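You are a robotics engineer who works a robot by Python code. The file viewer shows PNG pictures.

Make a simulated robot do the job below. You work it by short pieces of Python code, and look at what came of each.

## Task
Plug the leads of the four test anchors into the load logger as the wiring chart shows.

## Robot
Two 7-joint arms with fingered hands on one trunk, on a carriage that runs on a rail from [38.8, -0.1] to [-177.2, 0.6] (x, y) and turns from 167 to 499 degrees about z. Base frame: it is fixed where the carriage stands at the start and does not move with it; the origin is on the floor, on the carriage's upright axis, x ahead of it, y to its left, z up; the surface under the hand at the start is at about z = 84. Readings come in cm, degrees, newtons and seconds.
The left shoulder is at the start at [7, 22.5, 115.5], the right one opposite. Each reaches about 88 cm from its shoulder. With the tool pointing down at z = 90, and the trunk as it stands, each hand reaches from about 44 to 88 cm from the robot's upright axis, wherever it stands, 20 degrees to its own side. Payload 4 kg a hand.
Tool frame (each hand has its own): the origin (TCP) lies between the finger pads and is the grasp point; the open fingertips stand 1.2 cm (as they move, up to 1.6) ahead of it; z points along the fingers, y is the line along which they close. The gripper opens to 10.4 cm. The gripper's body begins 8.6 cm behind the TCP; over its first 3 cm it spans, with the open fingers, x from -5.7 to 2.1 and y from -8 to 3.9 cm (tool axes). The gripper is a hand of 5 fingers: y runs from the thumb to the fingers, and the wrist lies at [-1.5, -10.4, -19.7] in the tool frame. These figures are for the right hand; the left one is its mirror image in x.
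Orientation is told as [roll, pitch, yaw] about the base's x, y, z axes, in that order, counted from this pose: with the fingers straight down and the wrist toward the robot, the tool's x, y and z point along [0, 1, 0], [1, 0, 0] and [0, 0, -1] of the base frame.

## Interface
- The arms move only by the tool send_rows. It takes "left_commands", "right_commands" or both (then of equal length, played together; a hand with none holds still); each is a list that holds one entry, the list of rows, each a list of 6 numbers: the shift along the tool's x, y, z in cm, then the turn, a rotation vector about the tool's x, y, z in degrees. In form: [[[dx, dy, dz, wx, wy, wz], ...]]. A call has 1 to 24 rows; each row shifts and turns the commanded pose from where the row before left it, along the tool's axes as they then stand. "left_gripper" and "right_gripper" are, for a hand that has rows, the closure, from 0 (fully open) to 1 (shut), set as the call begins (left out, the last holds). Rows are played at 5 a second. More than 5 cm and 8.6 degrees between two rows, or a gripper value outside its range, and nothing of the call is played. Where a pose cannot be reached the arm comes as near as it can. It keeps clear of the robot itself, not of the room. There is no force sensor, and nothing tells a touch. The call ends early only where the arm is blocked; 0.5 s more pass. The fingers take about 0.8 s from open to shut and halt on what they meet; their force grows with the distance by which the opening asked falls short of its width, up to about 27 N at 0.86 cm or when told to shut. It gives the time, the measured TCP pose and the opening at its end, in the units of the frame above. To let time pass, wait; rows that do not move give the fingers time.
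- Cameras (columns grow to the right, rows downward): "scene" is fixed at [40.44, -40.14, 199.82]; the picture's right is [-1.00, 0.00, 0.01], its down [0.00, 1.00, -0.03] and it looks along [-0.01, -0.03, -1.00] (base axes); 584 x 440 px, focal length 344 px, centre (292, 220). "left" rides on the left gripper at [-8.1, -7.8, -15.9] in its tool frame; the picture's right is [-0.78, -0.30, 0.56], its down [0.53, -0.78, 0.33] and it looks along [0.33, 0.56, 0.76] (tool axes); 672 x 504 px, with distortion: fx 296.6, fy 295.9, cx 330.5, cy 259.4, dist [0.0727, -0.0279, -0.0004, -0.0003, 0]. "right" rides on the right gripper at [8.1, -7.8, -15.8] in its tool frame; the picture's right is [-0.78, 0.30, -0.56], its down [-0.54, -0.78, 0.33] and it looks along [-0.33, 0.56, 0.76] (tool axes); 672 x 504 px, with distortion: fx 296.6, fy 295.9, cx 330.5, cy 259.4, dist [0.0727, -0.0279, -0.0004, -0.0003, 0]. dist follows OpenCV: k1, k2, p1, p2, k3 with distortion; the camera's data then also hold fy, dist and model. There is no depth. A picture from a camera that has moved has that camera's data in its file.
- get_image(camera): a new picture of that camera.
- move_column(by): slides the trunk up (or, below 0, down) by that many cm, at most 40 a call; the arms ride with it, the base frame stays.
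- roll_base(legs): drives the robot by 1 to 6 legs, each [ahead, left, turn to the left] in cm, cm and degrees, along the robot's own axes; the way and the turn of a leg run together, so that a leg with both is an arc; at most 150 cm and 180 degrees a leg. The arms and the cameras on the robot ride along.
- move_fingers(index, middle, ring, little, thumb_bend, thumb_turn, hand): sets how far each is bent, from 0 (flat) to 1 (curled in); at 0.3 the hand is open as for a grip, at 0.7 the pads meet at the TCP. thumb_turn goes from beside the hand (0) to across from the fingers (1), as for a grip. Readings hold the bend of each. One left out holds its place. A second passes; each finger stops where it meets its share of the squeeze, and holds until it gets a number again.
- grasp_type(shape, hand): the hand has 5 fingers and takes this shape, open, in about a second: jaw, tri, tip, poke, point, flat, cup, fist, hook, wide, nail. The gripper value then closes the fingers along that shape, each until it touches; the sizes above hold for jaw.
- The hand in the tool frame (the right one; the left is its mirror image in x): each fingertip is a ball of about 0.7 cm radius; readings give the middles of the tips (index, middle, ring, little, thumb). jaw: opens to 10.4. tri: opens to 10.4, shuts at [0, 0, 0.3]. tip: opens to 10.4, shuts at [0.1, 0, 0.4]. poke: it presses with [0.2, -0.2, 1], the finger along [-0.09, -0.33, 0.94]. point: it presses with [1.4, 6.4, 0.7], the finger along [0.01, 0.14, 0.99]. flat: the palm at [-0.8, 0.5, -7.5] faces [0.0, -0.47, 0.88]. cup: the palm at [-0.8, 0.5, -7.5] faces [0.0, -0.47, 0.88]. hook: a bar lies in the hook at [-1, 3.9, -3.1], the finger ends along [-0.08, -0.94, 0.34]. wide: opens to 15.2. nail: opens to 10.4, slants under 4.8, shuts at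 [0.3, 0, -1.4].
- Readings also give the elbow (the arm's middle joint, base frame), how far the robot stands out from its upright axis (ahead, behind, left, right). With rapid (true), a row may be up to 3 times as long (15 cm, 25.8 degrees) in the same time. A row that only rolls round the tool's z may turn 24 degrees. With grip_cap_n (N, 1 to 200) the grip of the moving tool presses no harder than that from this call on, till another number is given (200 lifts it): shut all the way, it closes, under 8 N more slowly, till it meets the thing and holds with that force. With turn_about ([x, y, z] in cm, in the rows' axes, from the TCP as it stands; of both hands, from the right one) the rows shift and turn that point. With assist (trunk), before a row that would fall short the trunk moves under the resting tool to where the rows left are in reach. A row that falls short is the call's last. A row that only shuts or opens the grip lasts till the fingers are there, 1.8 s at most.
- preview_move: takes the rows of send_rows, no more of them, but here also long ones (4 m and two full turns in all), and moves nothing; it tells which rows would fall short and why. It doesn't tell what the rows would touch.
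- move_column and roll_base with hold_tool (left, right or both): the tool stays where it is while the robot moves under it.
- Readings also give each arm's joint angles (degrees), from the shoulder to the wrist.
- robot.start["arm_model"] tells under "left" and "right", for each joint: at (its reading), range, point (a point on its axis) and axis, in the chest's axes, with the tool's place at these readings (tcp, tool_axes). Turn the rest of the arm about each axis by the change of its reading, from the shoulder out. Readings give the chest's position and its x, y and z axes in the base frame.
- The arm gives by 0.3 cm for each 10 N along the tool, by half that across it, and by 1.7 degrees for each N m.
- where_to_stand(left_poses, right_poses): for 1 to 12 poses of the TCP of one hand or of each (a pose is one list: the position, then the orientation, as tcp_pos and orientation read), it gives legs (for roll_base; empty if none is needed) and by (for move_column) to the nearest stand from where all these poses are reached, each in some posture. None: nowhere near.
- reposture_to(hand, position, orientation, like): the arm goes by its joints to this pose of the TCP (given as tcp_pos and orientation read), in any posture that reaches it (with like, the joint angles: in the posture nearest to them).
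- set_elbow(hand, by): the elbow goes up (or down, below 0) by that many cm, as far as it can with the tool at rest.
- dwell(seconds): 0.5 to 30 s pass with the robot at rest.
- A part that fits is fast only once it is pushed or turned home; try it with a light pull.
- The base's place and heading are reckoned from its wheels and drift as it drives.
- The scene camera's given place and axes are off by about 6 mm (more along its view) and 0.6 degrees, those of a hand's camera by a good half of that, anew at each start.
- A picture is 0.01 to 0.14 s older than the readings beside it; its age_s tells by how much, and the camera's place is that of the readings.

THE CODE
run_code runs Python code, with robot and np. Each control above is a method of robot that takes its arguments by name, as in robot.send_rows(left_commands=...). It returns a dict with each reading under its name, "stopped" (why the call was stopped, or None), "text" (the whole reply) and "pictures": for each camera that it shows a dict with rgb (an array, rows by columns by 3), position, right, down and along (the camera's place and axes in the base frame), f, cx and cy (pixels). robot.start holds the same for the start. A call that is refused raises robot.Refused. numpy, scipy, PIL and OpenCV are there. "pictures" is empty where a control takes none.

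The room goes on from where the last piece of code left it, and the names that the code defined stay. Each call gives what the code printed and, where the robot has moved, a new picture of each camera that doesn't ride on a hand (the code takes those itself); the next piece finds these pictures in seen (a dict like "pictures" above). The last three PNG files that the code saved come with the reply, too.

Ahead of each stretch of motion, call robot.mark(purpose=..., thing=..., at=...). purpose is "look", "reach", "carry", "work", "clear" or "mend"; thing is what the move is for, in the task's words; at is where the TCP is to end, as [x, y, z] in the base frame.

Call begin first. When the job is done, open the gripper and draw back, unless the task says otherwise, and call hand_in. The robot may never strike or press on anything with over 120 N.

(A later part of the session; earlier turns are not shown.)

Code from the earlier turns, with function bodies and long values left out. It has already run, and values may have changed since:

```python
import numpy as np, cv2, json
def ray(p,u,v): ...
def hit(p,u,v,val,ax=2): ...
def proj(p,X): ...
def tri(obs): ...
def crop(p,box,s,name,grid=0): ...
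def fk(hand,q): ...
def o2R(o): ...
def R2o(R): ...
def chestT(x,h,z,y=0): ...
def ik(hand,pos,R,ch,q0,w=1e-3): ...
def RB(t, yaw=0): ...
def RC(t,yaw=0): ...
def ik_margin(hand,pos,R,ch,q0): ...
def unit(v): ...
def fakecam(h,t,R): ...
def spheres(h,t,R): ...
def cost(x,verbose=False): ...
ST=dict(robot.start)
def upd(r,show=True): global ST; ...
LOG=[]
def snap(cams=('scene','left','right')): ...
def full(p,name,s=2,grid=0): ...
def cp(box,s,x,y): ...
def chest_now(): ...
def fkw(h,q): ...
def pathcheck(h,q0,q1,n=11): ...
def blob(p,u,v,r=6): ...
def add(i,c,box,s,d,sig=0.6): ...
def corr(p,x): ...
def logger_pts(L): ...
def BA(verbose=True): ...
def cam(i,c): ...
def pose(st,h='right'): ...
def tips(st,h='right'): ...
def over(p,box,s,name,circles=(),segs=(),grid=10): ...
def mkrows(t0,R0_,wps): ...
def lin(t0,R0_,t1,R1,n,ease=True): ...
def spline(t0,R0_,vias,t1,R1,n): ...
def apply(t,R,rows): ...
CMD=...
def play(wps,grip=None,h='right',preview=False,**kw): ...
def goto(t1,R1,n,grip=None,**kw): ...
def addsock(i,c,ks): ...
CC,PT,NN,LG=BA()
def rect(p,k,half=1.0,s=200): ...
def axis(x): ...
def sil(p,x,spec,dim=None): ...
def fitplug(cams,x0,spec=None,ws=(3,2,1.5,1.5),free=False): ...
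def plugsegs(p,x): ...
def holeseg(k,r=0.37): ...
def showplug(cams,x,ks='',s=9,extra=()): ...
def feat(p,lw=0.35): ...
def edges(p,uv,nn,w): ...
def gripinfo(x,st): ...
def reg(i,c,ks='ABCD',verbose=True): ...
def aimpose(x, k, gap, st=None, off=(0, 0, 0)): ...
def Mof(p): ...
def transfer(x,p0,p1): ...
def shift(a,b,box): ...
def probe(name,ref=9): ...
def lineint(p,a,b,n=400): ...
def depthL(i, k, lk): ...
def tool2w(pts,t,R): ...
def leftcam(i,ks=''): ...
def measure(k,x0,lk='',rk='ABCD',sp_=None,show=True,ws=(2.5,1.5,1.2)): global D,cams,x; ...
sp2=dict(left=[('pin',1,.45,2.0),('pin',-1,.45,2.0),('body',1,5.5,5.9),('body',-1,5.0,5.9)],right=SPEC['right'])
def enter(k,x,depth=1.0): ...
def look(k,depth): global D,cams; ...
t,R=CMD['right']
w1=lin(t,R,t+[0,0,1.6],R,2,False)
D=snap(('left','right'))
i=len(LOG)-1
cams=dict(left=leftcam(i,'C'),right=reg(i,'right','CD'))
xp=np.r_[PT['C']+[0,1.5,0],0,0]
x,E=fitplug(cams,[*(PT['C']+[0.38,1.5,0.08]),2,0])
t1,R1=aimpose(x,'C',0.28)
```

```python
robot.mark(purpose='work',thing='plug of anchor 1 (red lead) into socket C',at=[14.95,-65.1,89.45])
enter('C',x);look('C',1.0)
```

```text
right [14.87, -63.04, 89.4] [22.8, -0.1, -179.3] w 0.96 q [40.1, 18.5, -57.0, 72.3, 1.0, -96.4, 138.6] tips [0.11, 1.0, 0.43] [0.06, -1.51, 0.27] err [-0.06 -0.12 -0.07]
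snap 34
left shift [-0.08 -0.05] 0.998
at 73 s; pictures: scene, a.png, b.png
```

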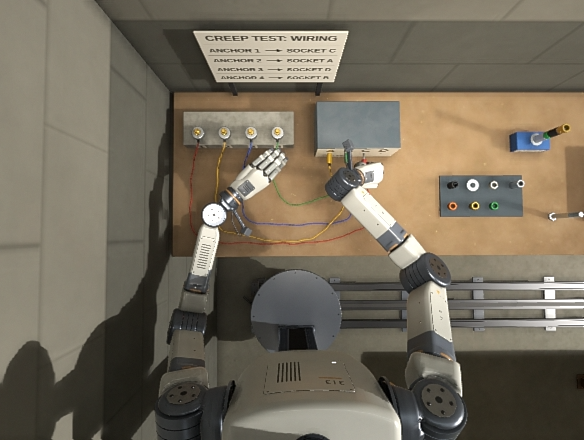

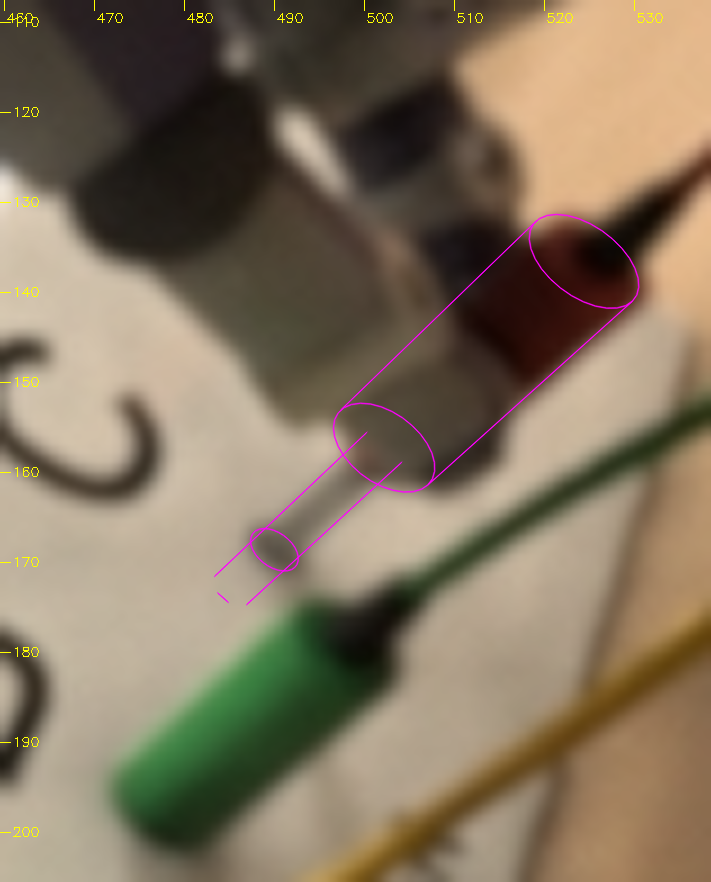

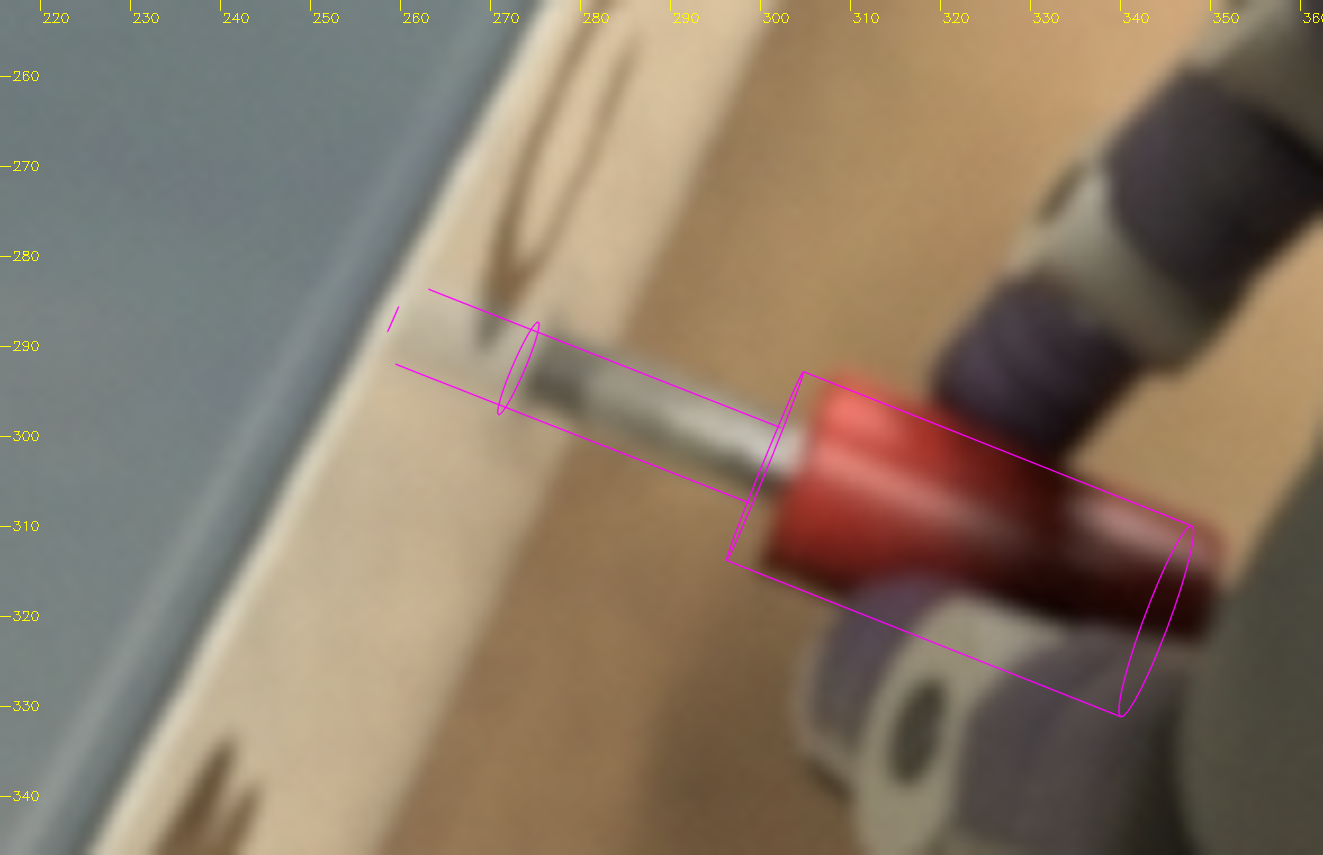

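```python
t,R=CMD['right'];goto(t+[0,-3.2,0],R,10)
look('C',3.0);crop(D['right'],(270,260,380,350),8,'b.png',10)
```

```text
right [14.88, -65.48, 89.55] [22.4, -0.4, -179.4] w 0.83 q [43.3, 15.1, -56.2, 64.0, 1.2, -93.0, 136.5] tips [0.11, 1.0, 0.43] [-0.16, -1.43, 0.33] err [-0.05  0.64  0.08]
snap 35
left shift [0.83 1.36] 0.995
at 75 s; pictures: scene, a.png, b.png
```

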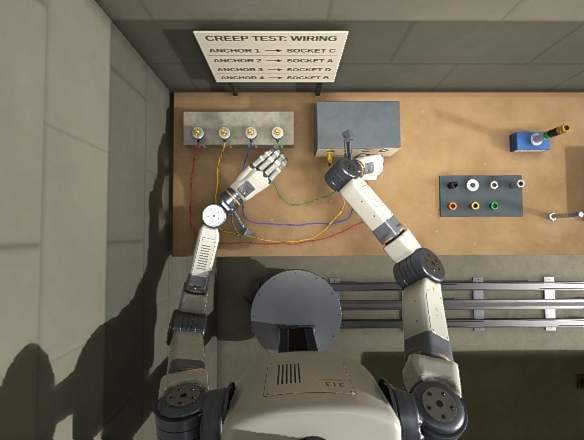

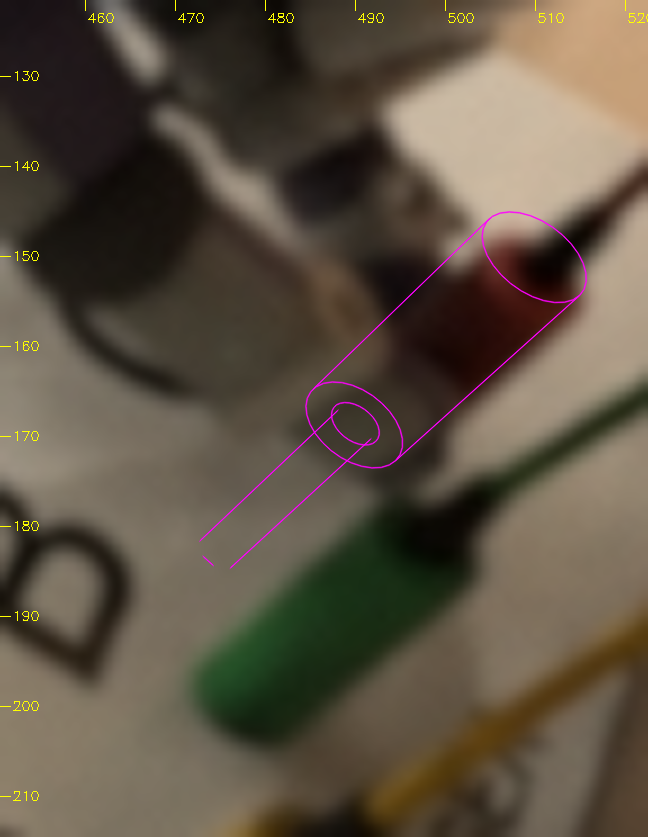

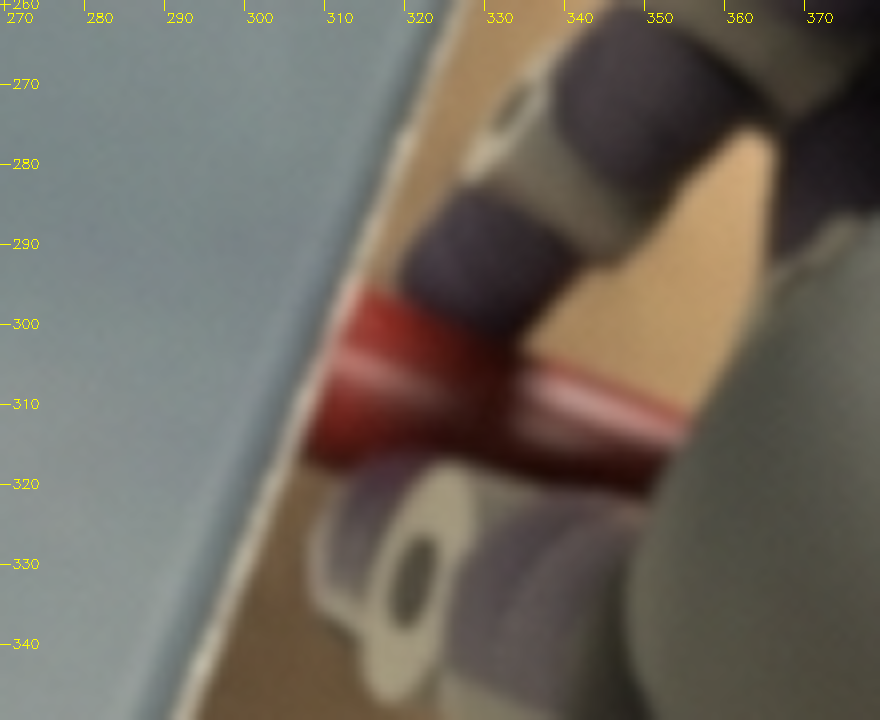

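```python
t,R=CMD['right'];goto(t+[0,1.35,0],R,4)
look('C',3.0);crop(D['right'],(270,260,380,350),8,'b.png',10)
full(D['left'],'c.png')
```

```text
right [14.86, -65.01, 89.44] [22.8, -0.2, -179.2] w 0.85 q [42.0, 16.3, -56.1, 67.1, 0.5, -93.8, 137.1] tips [0.17, 1.03, 0.48] [0.23, -1.58, 0.23] err [-0.07 -0.24 -0.03]
snap 36
left shift [-0.14 -0.28] 0.995
at 76 s; pictures: scene, a.png, b.png, c.png
```

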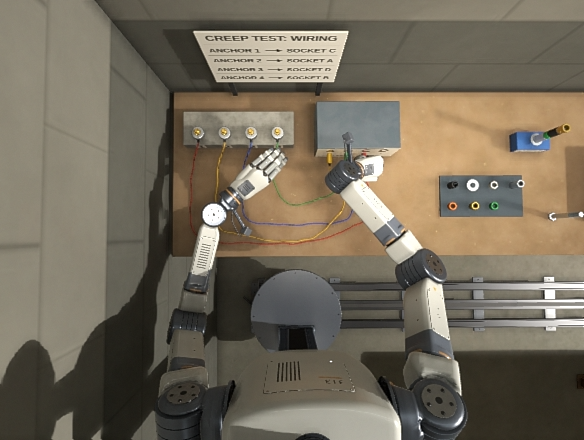

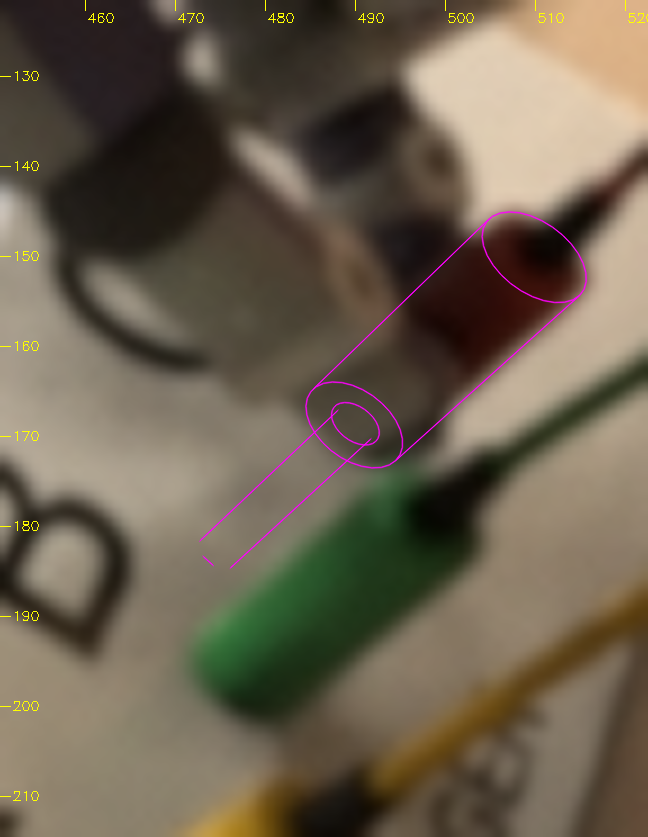

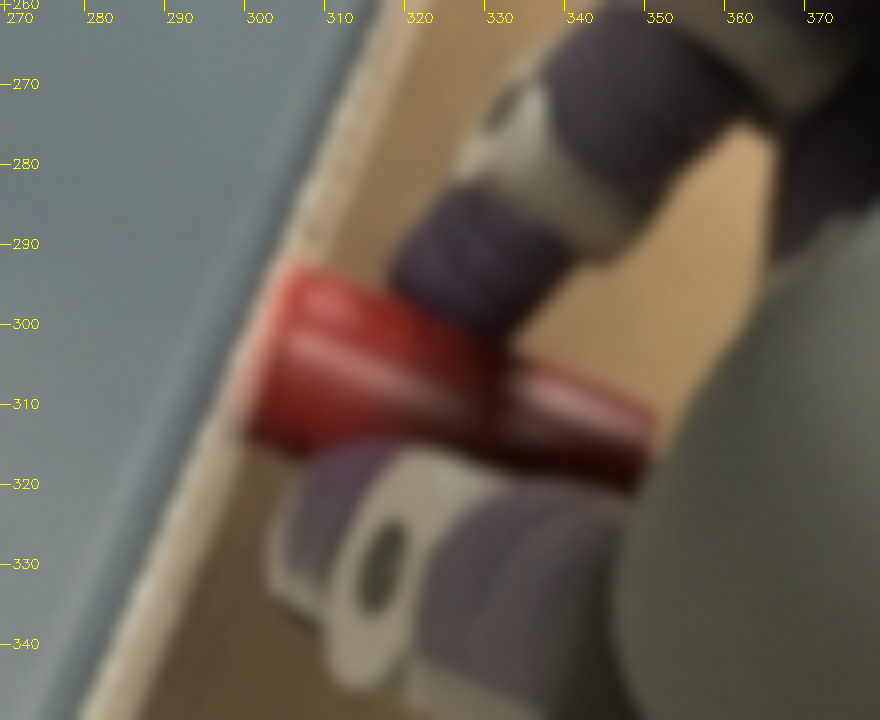

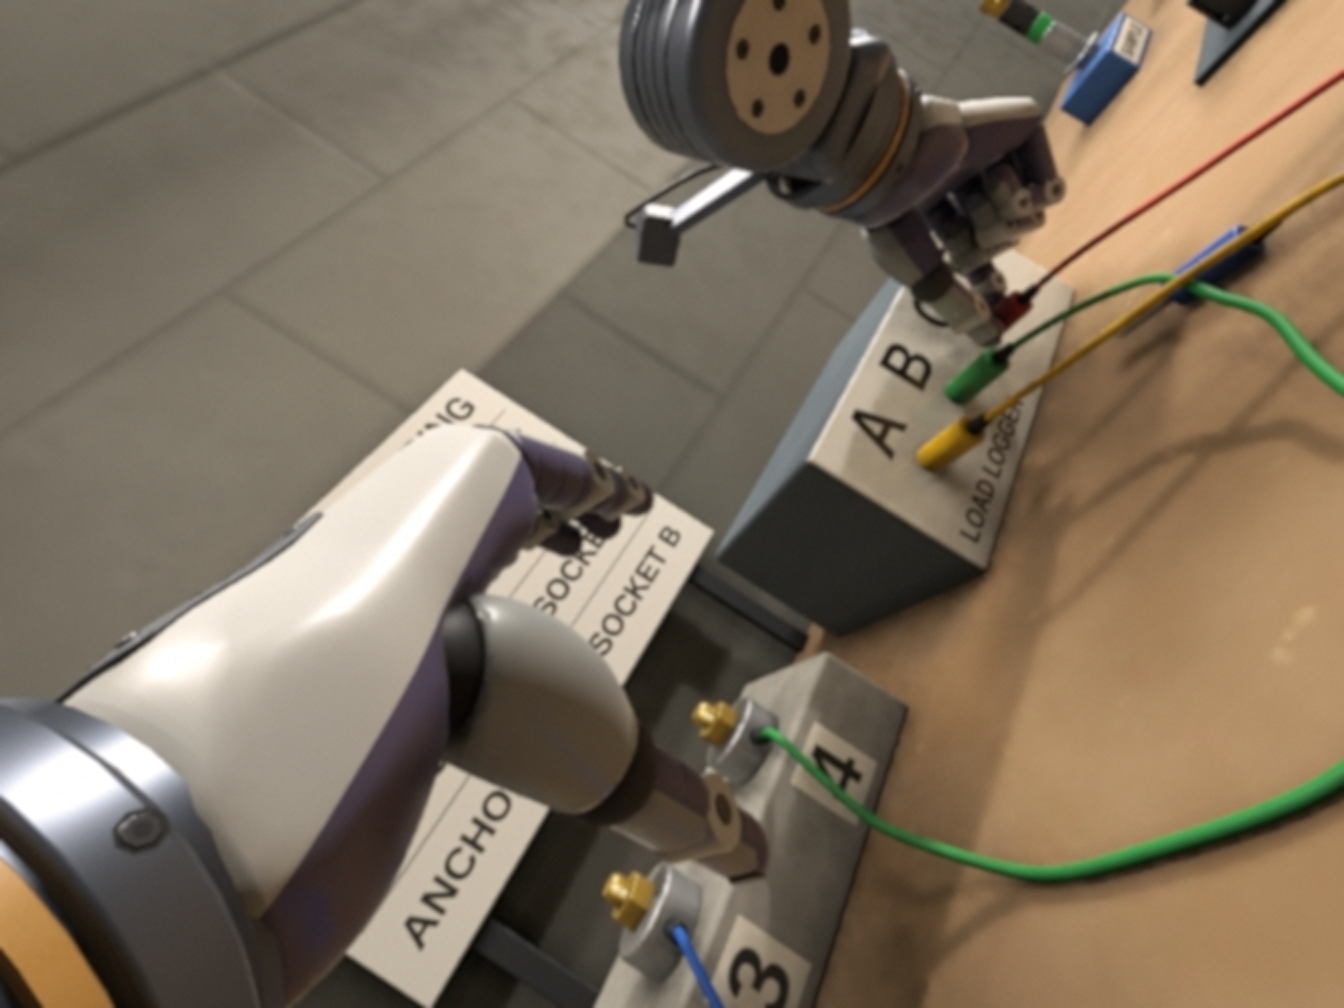

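```python
robot.mark(purpose='clear',thing='plug of anchor 1 (red lead)',at=[14.9,-63.8,92.2])
t,R=CMD['right'];play([(t,R),(t,R)],grip=0.70)
robot.mark(purpose='reach',thing='plug of anchor 3 (blue lead)',at=[17.5,-56.5,85.15])
play(spline(t,R,[[14.95,-64.0,91.6],[16.0,-60.8,93.2]],np.array([17.45,-56.5,92.3]),RB(25,0),9))
D=snap();i=len(LOG)-1;cams=dict(left=leftcam(i,'D'),right=reg(i,'right','D'))
full(D['right'],'a.png',2,50);crop(D['left'],(450,20,672,250),5,'b.png',10);crop(D['scene'],(300,140,400,255),9,'c.png',10)
```

```text
right [14.9, -64.91, 89.38] [22.8, -0.2, -179.4] w 3.29 q [41.8, 16.4, -56.1, 67.2, 0.6, -94.0, 137.1] tips [-0.02, 2.22, 0.39] [-0.03, -2.36, 0.38] err [-0.03 -0.14 -0.09]
right [17.55, -56.62, 92.36] [25.0, 0.0, -179.7] w 3.29 q [34.4, 21.8, -57.8, 90.9, -2.0, -108.3, 143.1] tips [-0.02, 2.22, 0.39] [-0.03, -2.36, 0.38] err [ 0.1  -0.12  0.06]
snap 37
left shift [0.04 0.06] 1.0 D -0.01 0.15 
right D 0.77 1.51 con 101 |
at 80 s; pictures: scene, a.png, b.png, c.png
```

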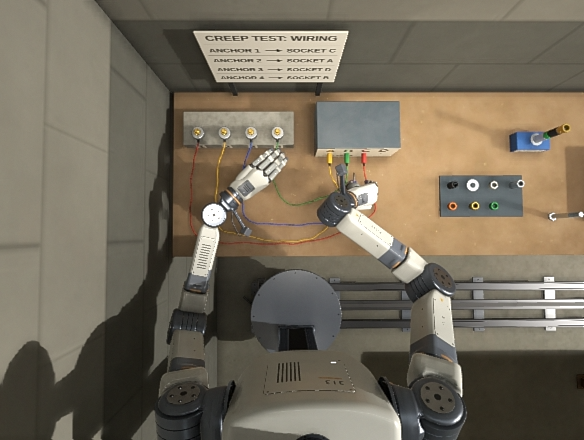

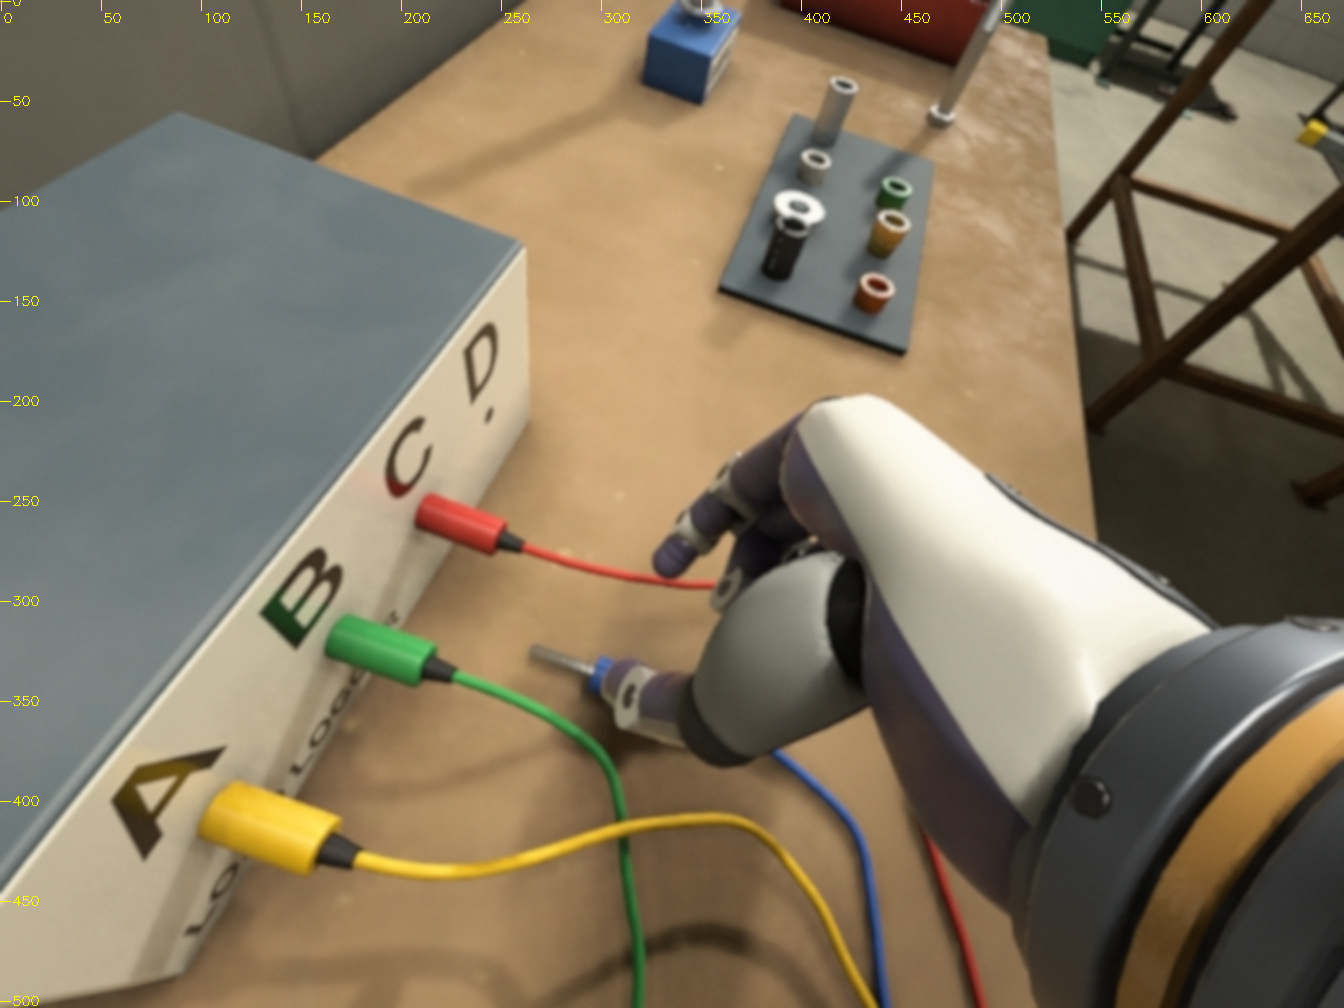

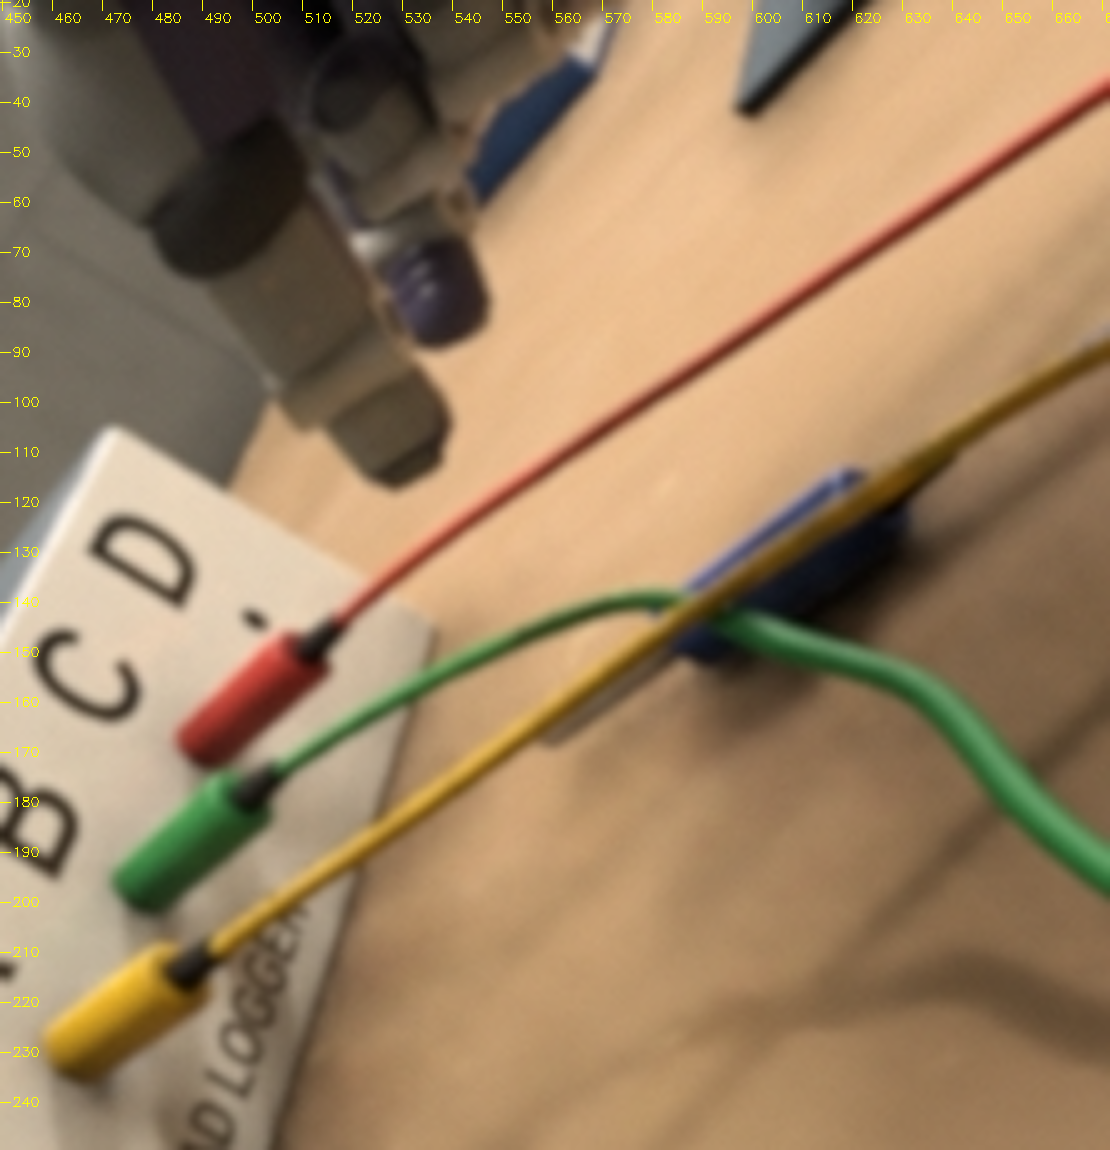

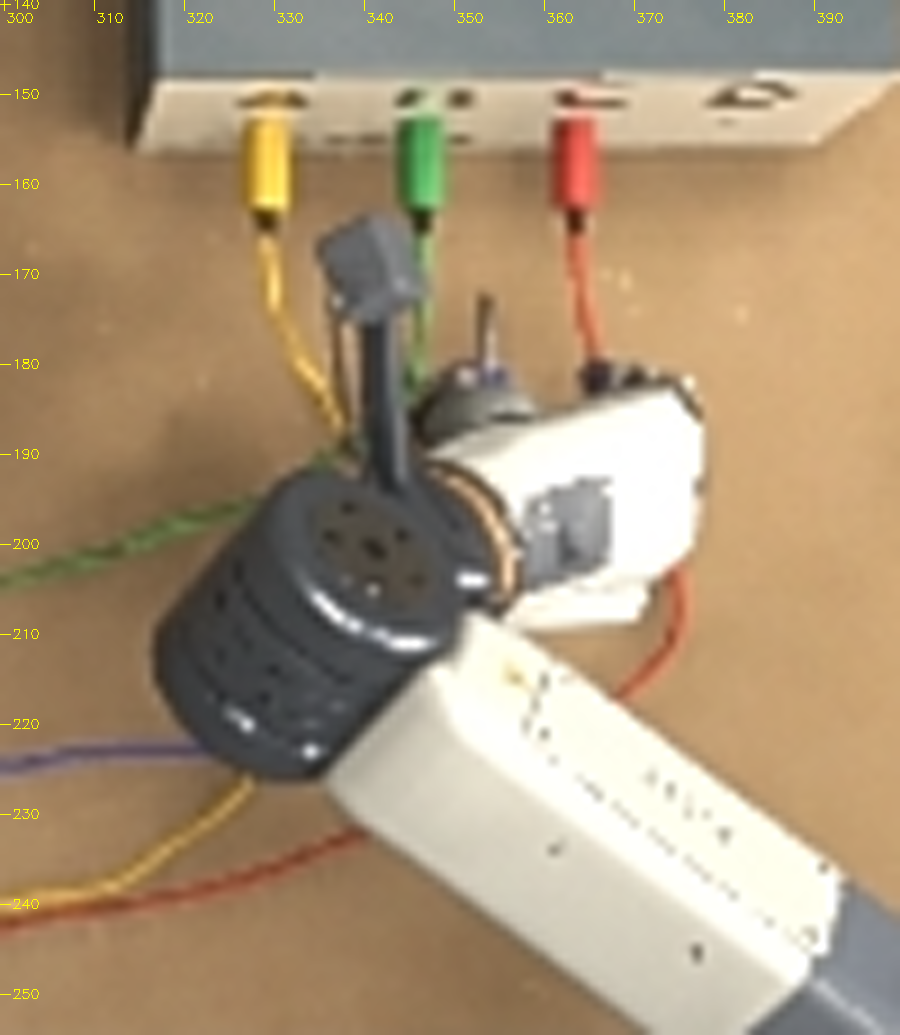

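```python
from scipy.interpolate import splprep,splev
def curve(pts,box,s,n=300):
    a=np.array([cp(box,s,*q) for q in pts]);tck,_=splprep(a.T,s=0,k=min(3,len(a)-1));return np.array(splev(np.linspace(0,1,n),tck)).T
LC=dict(red=[(338,622),(430,548),(600,434),(800,298),(1105,88)],green=[(275,772),(400,695),(520,638),(640,599),(720,617),(800,650),(910,681),(1010,788),(1105,880)],yellow=[(212,948),(400,815),(600,676),(800,535),(950,440),(1105,352)])
RCv=dict(red=[(523,547),(590,569),(650,580),(712,585)],green=[(455,677),(520,701),(575,733),(607,767),(621,820),(630,890),(640,960)],yellow=[(358,860),(440,872),(520,861),(620,829),(700,819),(750,825),(800,872),(870,998)])
LEAD={}
for k in LC:
    L=curve(LC[k],(450,20),5);Rr=curve(RCv[k],(0,0),2,14);out=[]
    for q in Rr:
        o=[tri([(cams['left'],*l),(cams['right'],*q)]) for l in L[::2]];j=np.argmin([e[0] for X,e in o]);out.append(np.r_[o[j][0],o[j][1][0]])
    LEAD[k]=np.array(out);print(k);print(LEAD[k])
print(hit(cams['right'],531/2,650/2,84.62))
```

```text
red
[[ 14.94 -62.57  88.72   0.01]
 [ 14.95 -61.96  88.69   0.02]
 [ 14.92 -61.38  88.64   0.01]
 [ 14.88 -60.82  88.57   0.02]
 [ 14.76 -60.23  88.44   0.01]
 [ 14.58 -59.63  88.25   0.01]
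 [ 14.39 -59.03  88.06   0.02]
 [ 14.18 -58.45  87.85   0.  ]
 [ 13.92 -57.83  87.61   0.01]
 [ 13.65 -57.22  87.39   0.  ]
 [ 13.34 -56.57  87.13   0.01]
 [ 13.02 -55.93  86.9    0.01]
 [ 12.69 -55.28  86.67   0.01]
 [ 12.28 -54.58  86.38   0.01]]
green
[[ 20.56 -62.47  88.82   0.02]
 [ 20.51 -61.51  88.68   0.01]
 [ 20.47 -60.54  88.45   0.  ]
 [ 20.48 -59.55  88.16   0.  ]
 [ 20.59 -58.56  87.89   0.01]
 [ 18.49 -57.71  76.81   0.  ]
 [ 19.85 -56.44  80.51   0.  ]
 [ 21.43 -55.8   84.87   0.  ]
 [ 22.27 -55.24  84.68   0.  ]
 [ 23.15 -54.8   84.96   0.  ]
 [ 23.91 -54.32  84.43   0.  ]
 [ 24.72 -54.03  85.43   0.  ]
 [ 25.43 -53.67  85.57   0.01]
 [ 26.11 -53.37  86.     0.03]]
yellow
[[ 26.21 -62.44  88.82   0.01]
 [ 26.04 -61.09  88.72   0.03]
 [ 25.72 -59.87  88.54   0.02]
 [ 25.17 -58.63  88.25   0.01]
 [ 24.44 -57.46  87.88   0.  ]
 [ 23.58 -56.26  87.47   0.  ]
 [ 22.7  -54.89  87.06   0.  ]
 [ 21.93 -53.3   86.6    0.01]
 [ 21.24 -51.46  85.96   0.01]
 [ 21.56 -50.44  86.29   0.55]
 [ 22.62 -49.75  86.98   0.96]
 [ 23.83 -49.21  87.64   1.18]
 [ 24.86 -48.78  88.19   1.34]
 [ 25.47 -48.43  88.6    1.55]]
[ 17.46 -61.12  84.62]
at 80 s; pictures: none, as the robot has not moved
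```

```python
goto([17.5,-56.4,87.2],RB(25,0),5,grip=0.74)
D=snap(('left','right'));i=len(LOG)-1;T=tips(ST);cams=dict(left=leftcam(i,'D'),right=reg(i,'right','D'))
xp=np.r_[17.47,-61.2,84.62,0.4,0]
over(cams['right'],(200,200,420,410),6,'b.png',[(T[0],.7),(T[4],.7)],plugsegs(cams['right'],xp));crop(D['left'],(480,40,672,230),5,'a.png',10)
```

```text
right [17.42, -56.31, 87.3] [25.0, -0.2, -179.7] w 2.82 q [32.1, 20.0, -59.6, 83.2, -3.8, -101.3, 146.3] tips [0.02, 2.02, 0.41] [-0.05, -2.17, 0.25] err [-0.08  0.09  0.1 ]
snap 38
left shift [-0.   -0.07] 1.0 D -0.04 -0.01 
right D 0.32 0.28 con 123 |
at 81 s; pictures: scene, b.png, a.png
```

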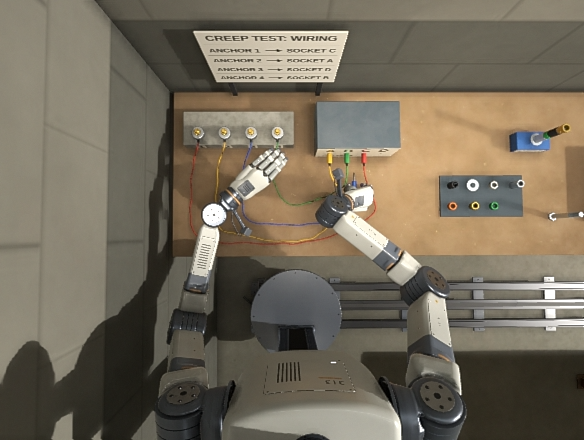

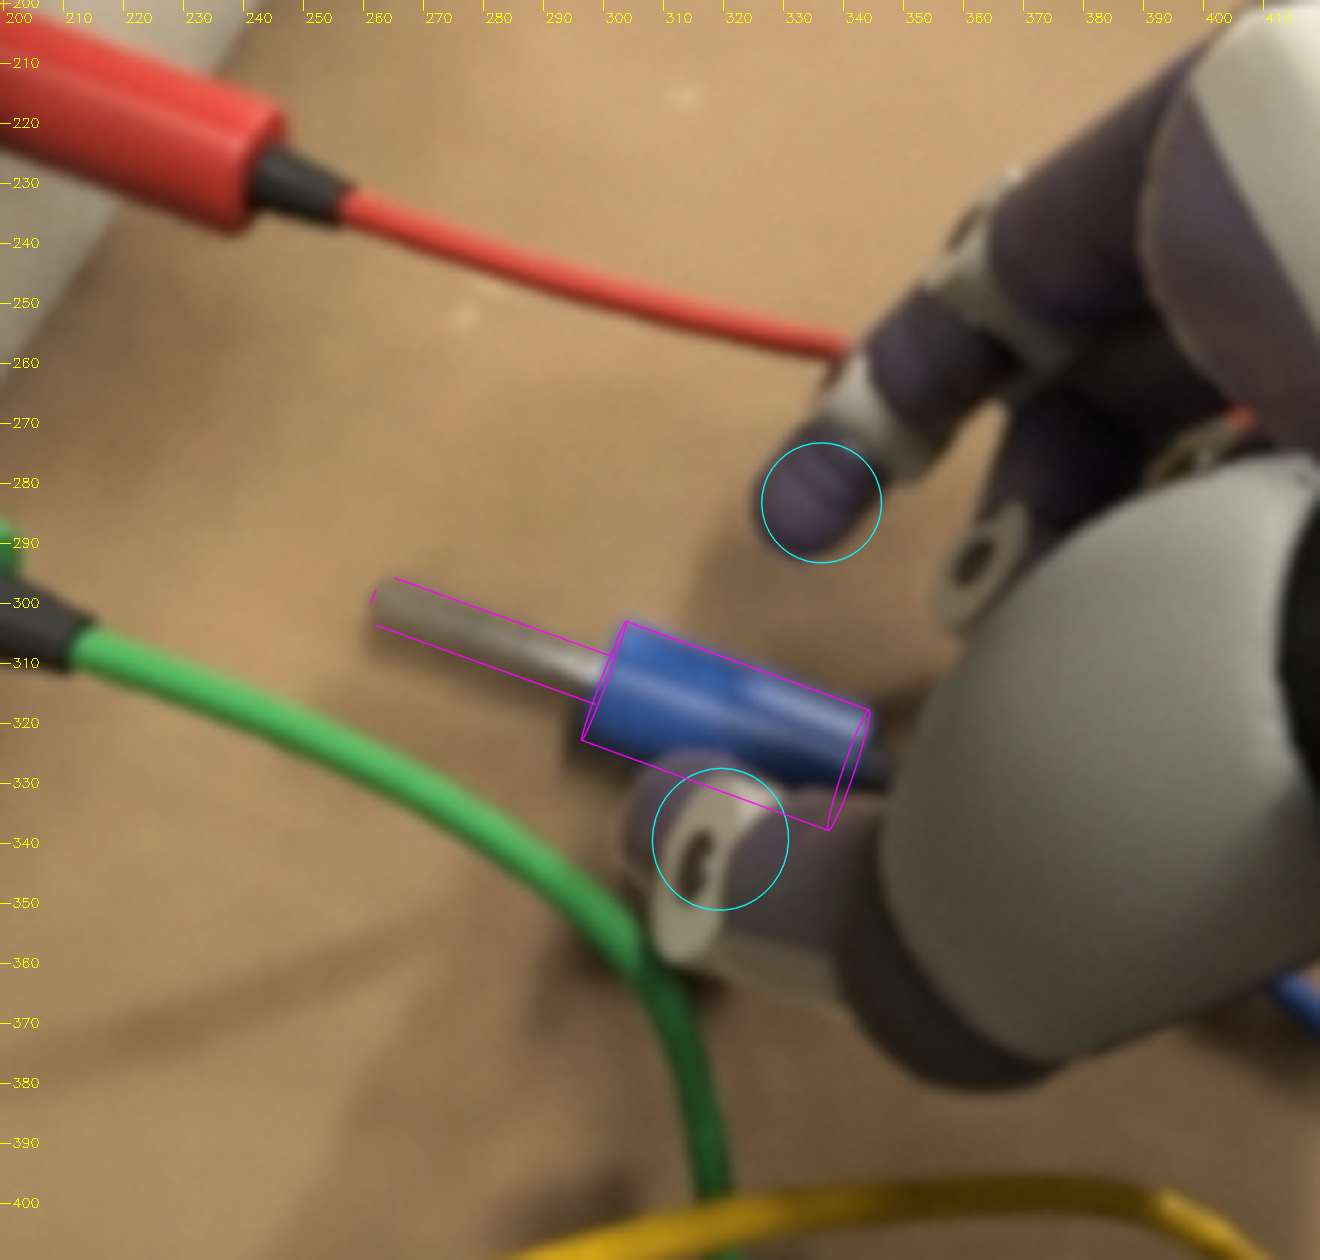

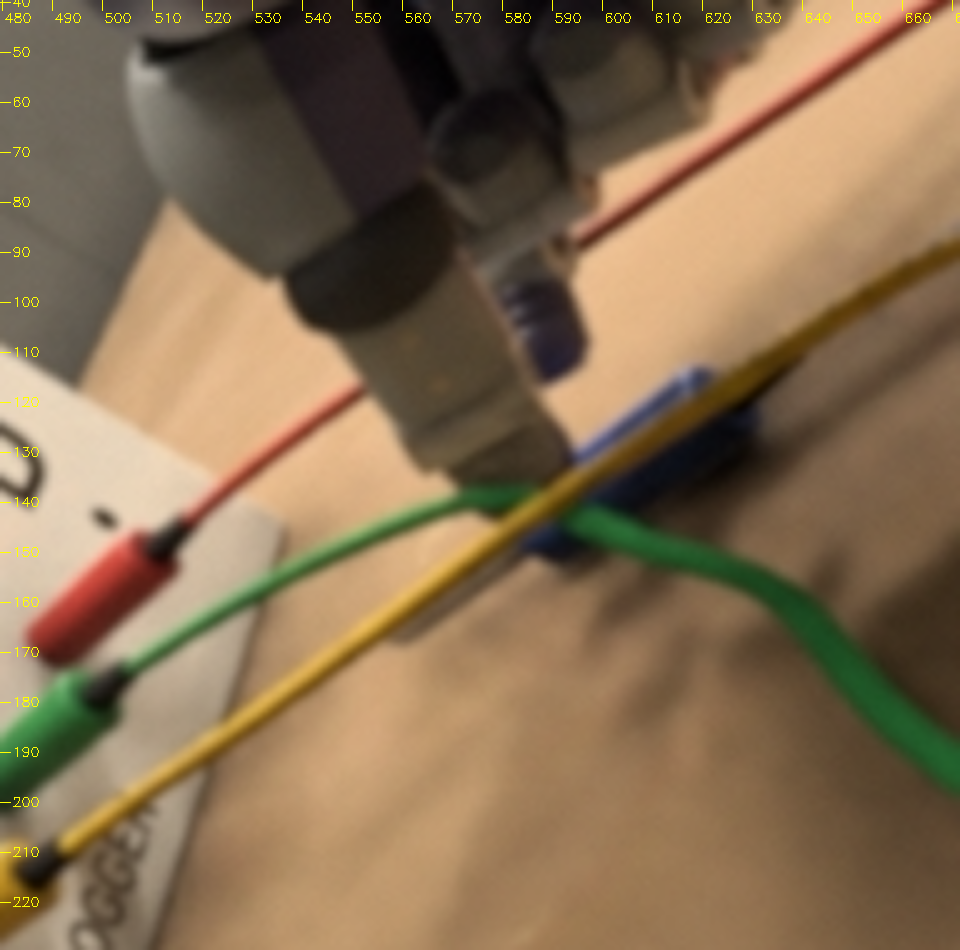

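```python
goto([17.55,-56.45,85.15],RB(25,0),4)
goto([17.55,-56.45,85.15],RB(25,0),1,grip=1.0,grip_cap_n=20)
D=snap(('left','right'));crop(D['right'],(200,200,420,410),6,'b.png',10);crop(D['left'],(480,40,672,230),5,'a.png',10)
```

```text
right [17.55, -56.46, 85.29] [25.0, 0.0, -179.6] w 2.83 q [31.3, 18.8, -59.8, 79.8, -4.7, -98.4, 147.2] tips [0.02, 2.02, 0.41] [-0.04, -2.23, 0.24] err [ 0.   -0.01  0.14]
right [17.51, -56.47, 85.28] [25.0, 0.0, -179.7] w 1.18 q [31.3, 18.9, -59.8, 79.8, -4.7, -98.4, 147.2] tips [0.11, 1.16, 0.34] [0.12, -1.33, 0.34] err [-0.04 -0.02  0.13]
snap 39
at 84 s; pictures: scene, b.png, a.png
```

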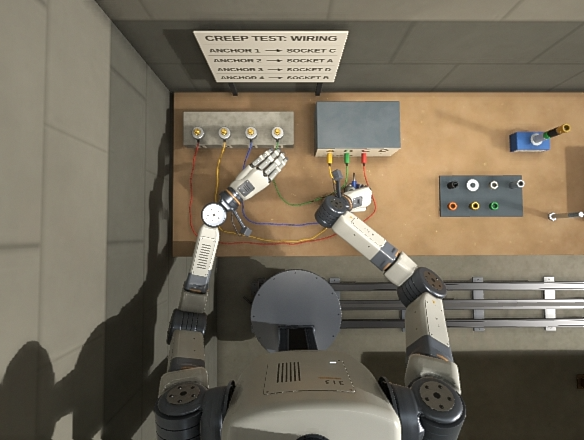

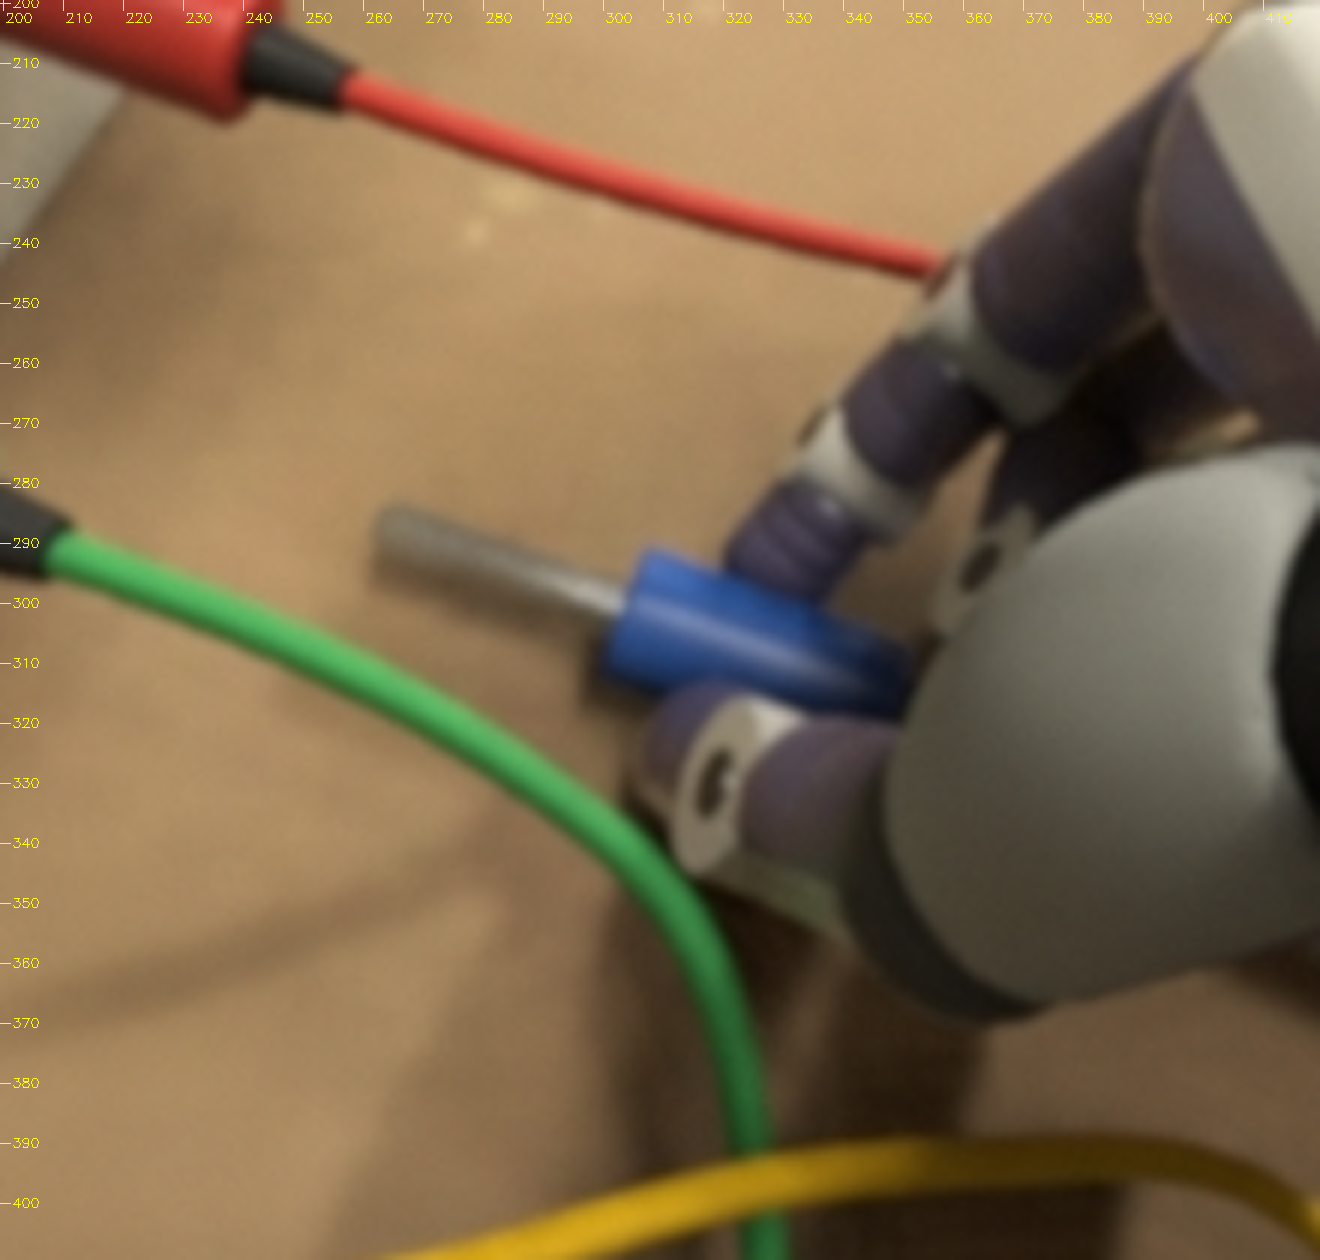

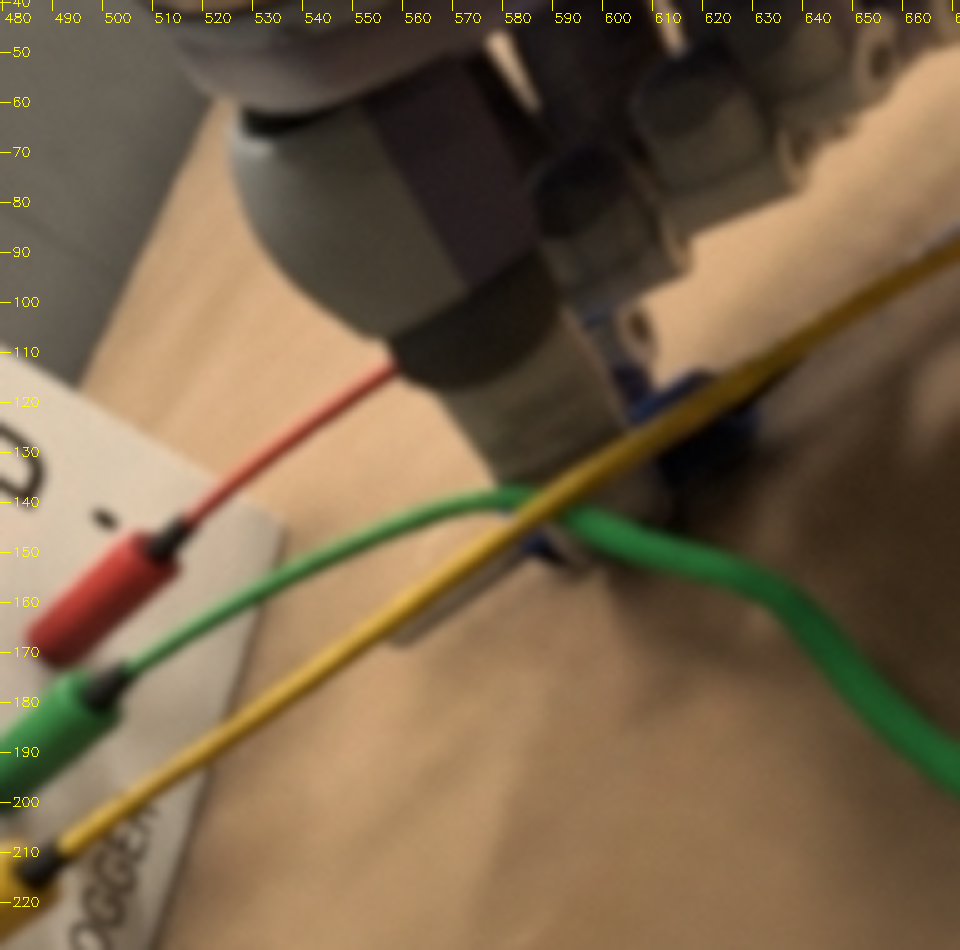

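```python
robot.mark(purpose='carry',thing='plug of anchor 3 (blue lead) to socket D',at=[9.4,-60.4,89.45])
t,R=CMD['right'];w1=lin(t,R,t+[0,0,1.6],R,2,False)
play(w1+spline(w1[-1][0],R,[[17.3,-56.45,90.0],[14.2,-56.8,91.9],[10.2,-58.6,90.7]],np.array([9.4,-60.4,89.45]),RB(24,1),15))
D=snap(('left','right'));i=len(LOG)-1;cams=dict(left=leftcam(i,'D'),right=reg(i,'right','D'))
xp=np.r_[PT['D']+[0,1.5,0],0,0];showplug(cams,xp,'D');full(D['right'],'c.png')
```

```text
right [9.5, -60.51, 89.43] [23.9, 0.0, -179.2] w 1.19 q [34.9, 27.5, -54.3, 82.1, 1.3, -95.2, 138.2] tips [0.1, 1.24, 0.4] [0.12, -1.33, 0.34] err [ 0.1  -0.11 -0.02]
snap 40
left shift [-0.08 -0.1 ] 0.998 D -0.01 -0.11 
right D -0.41 0.16 con 92 |
at 88 s; pictures: scene, a.png, b.png, c.png
```

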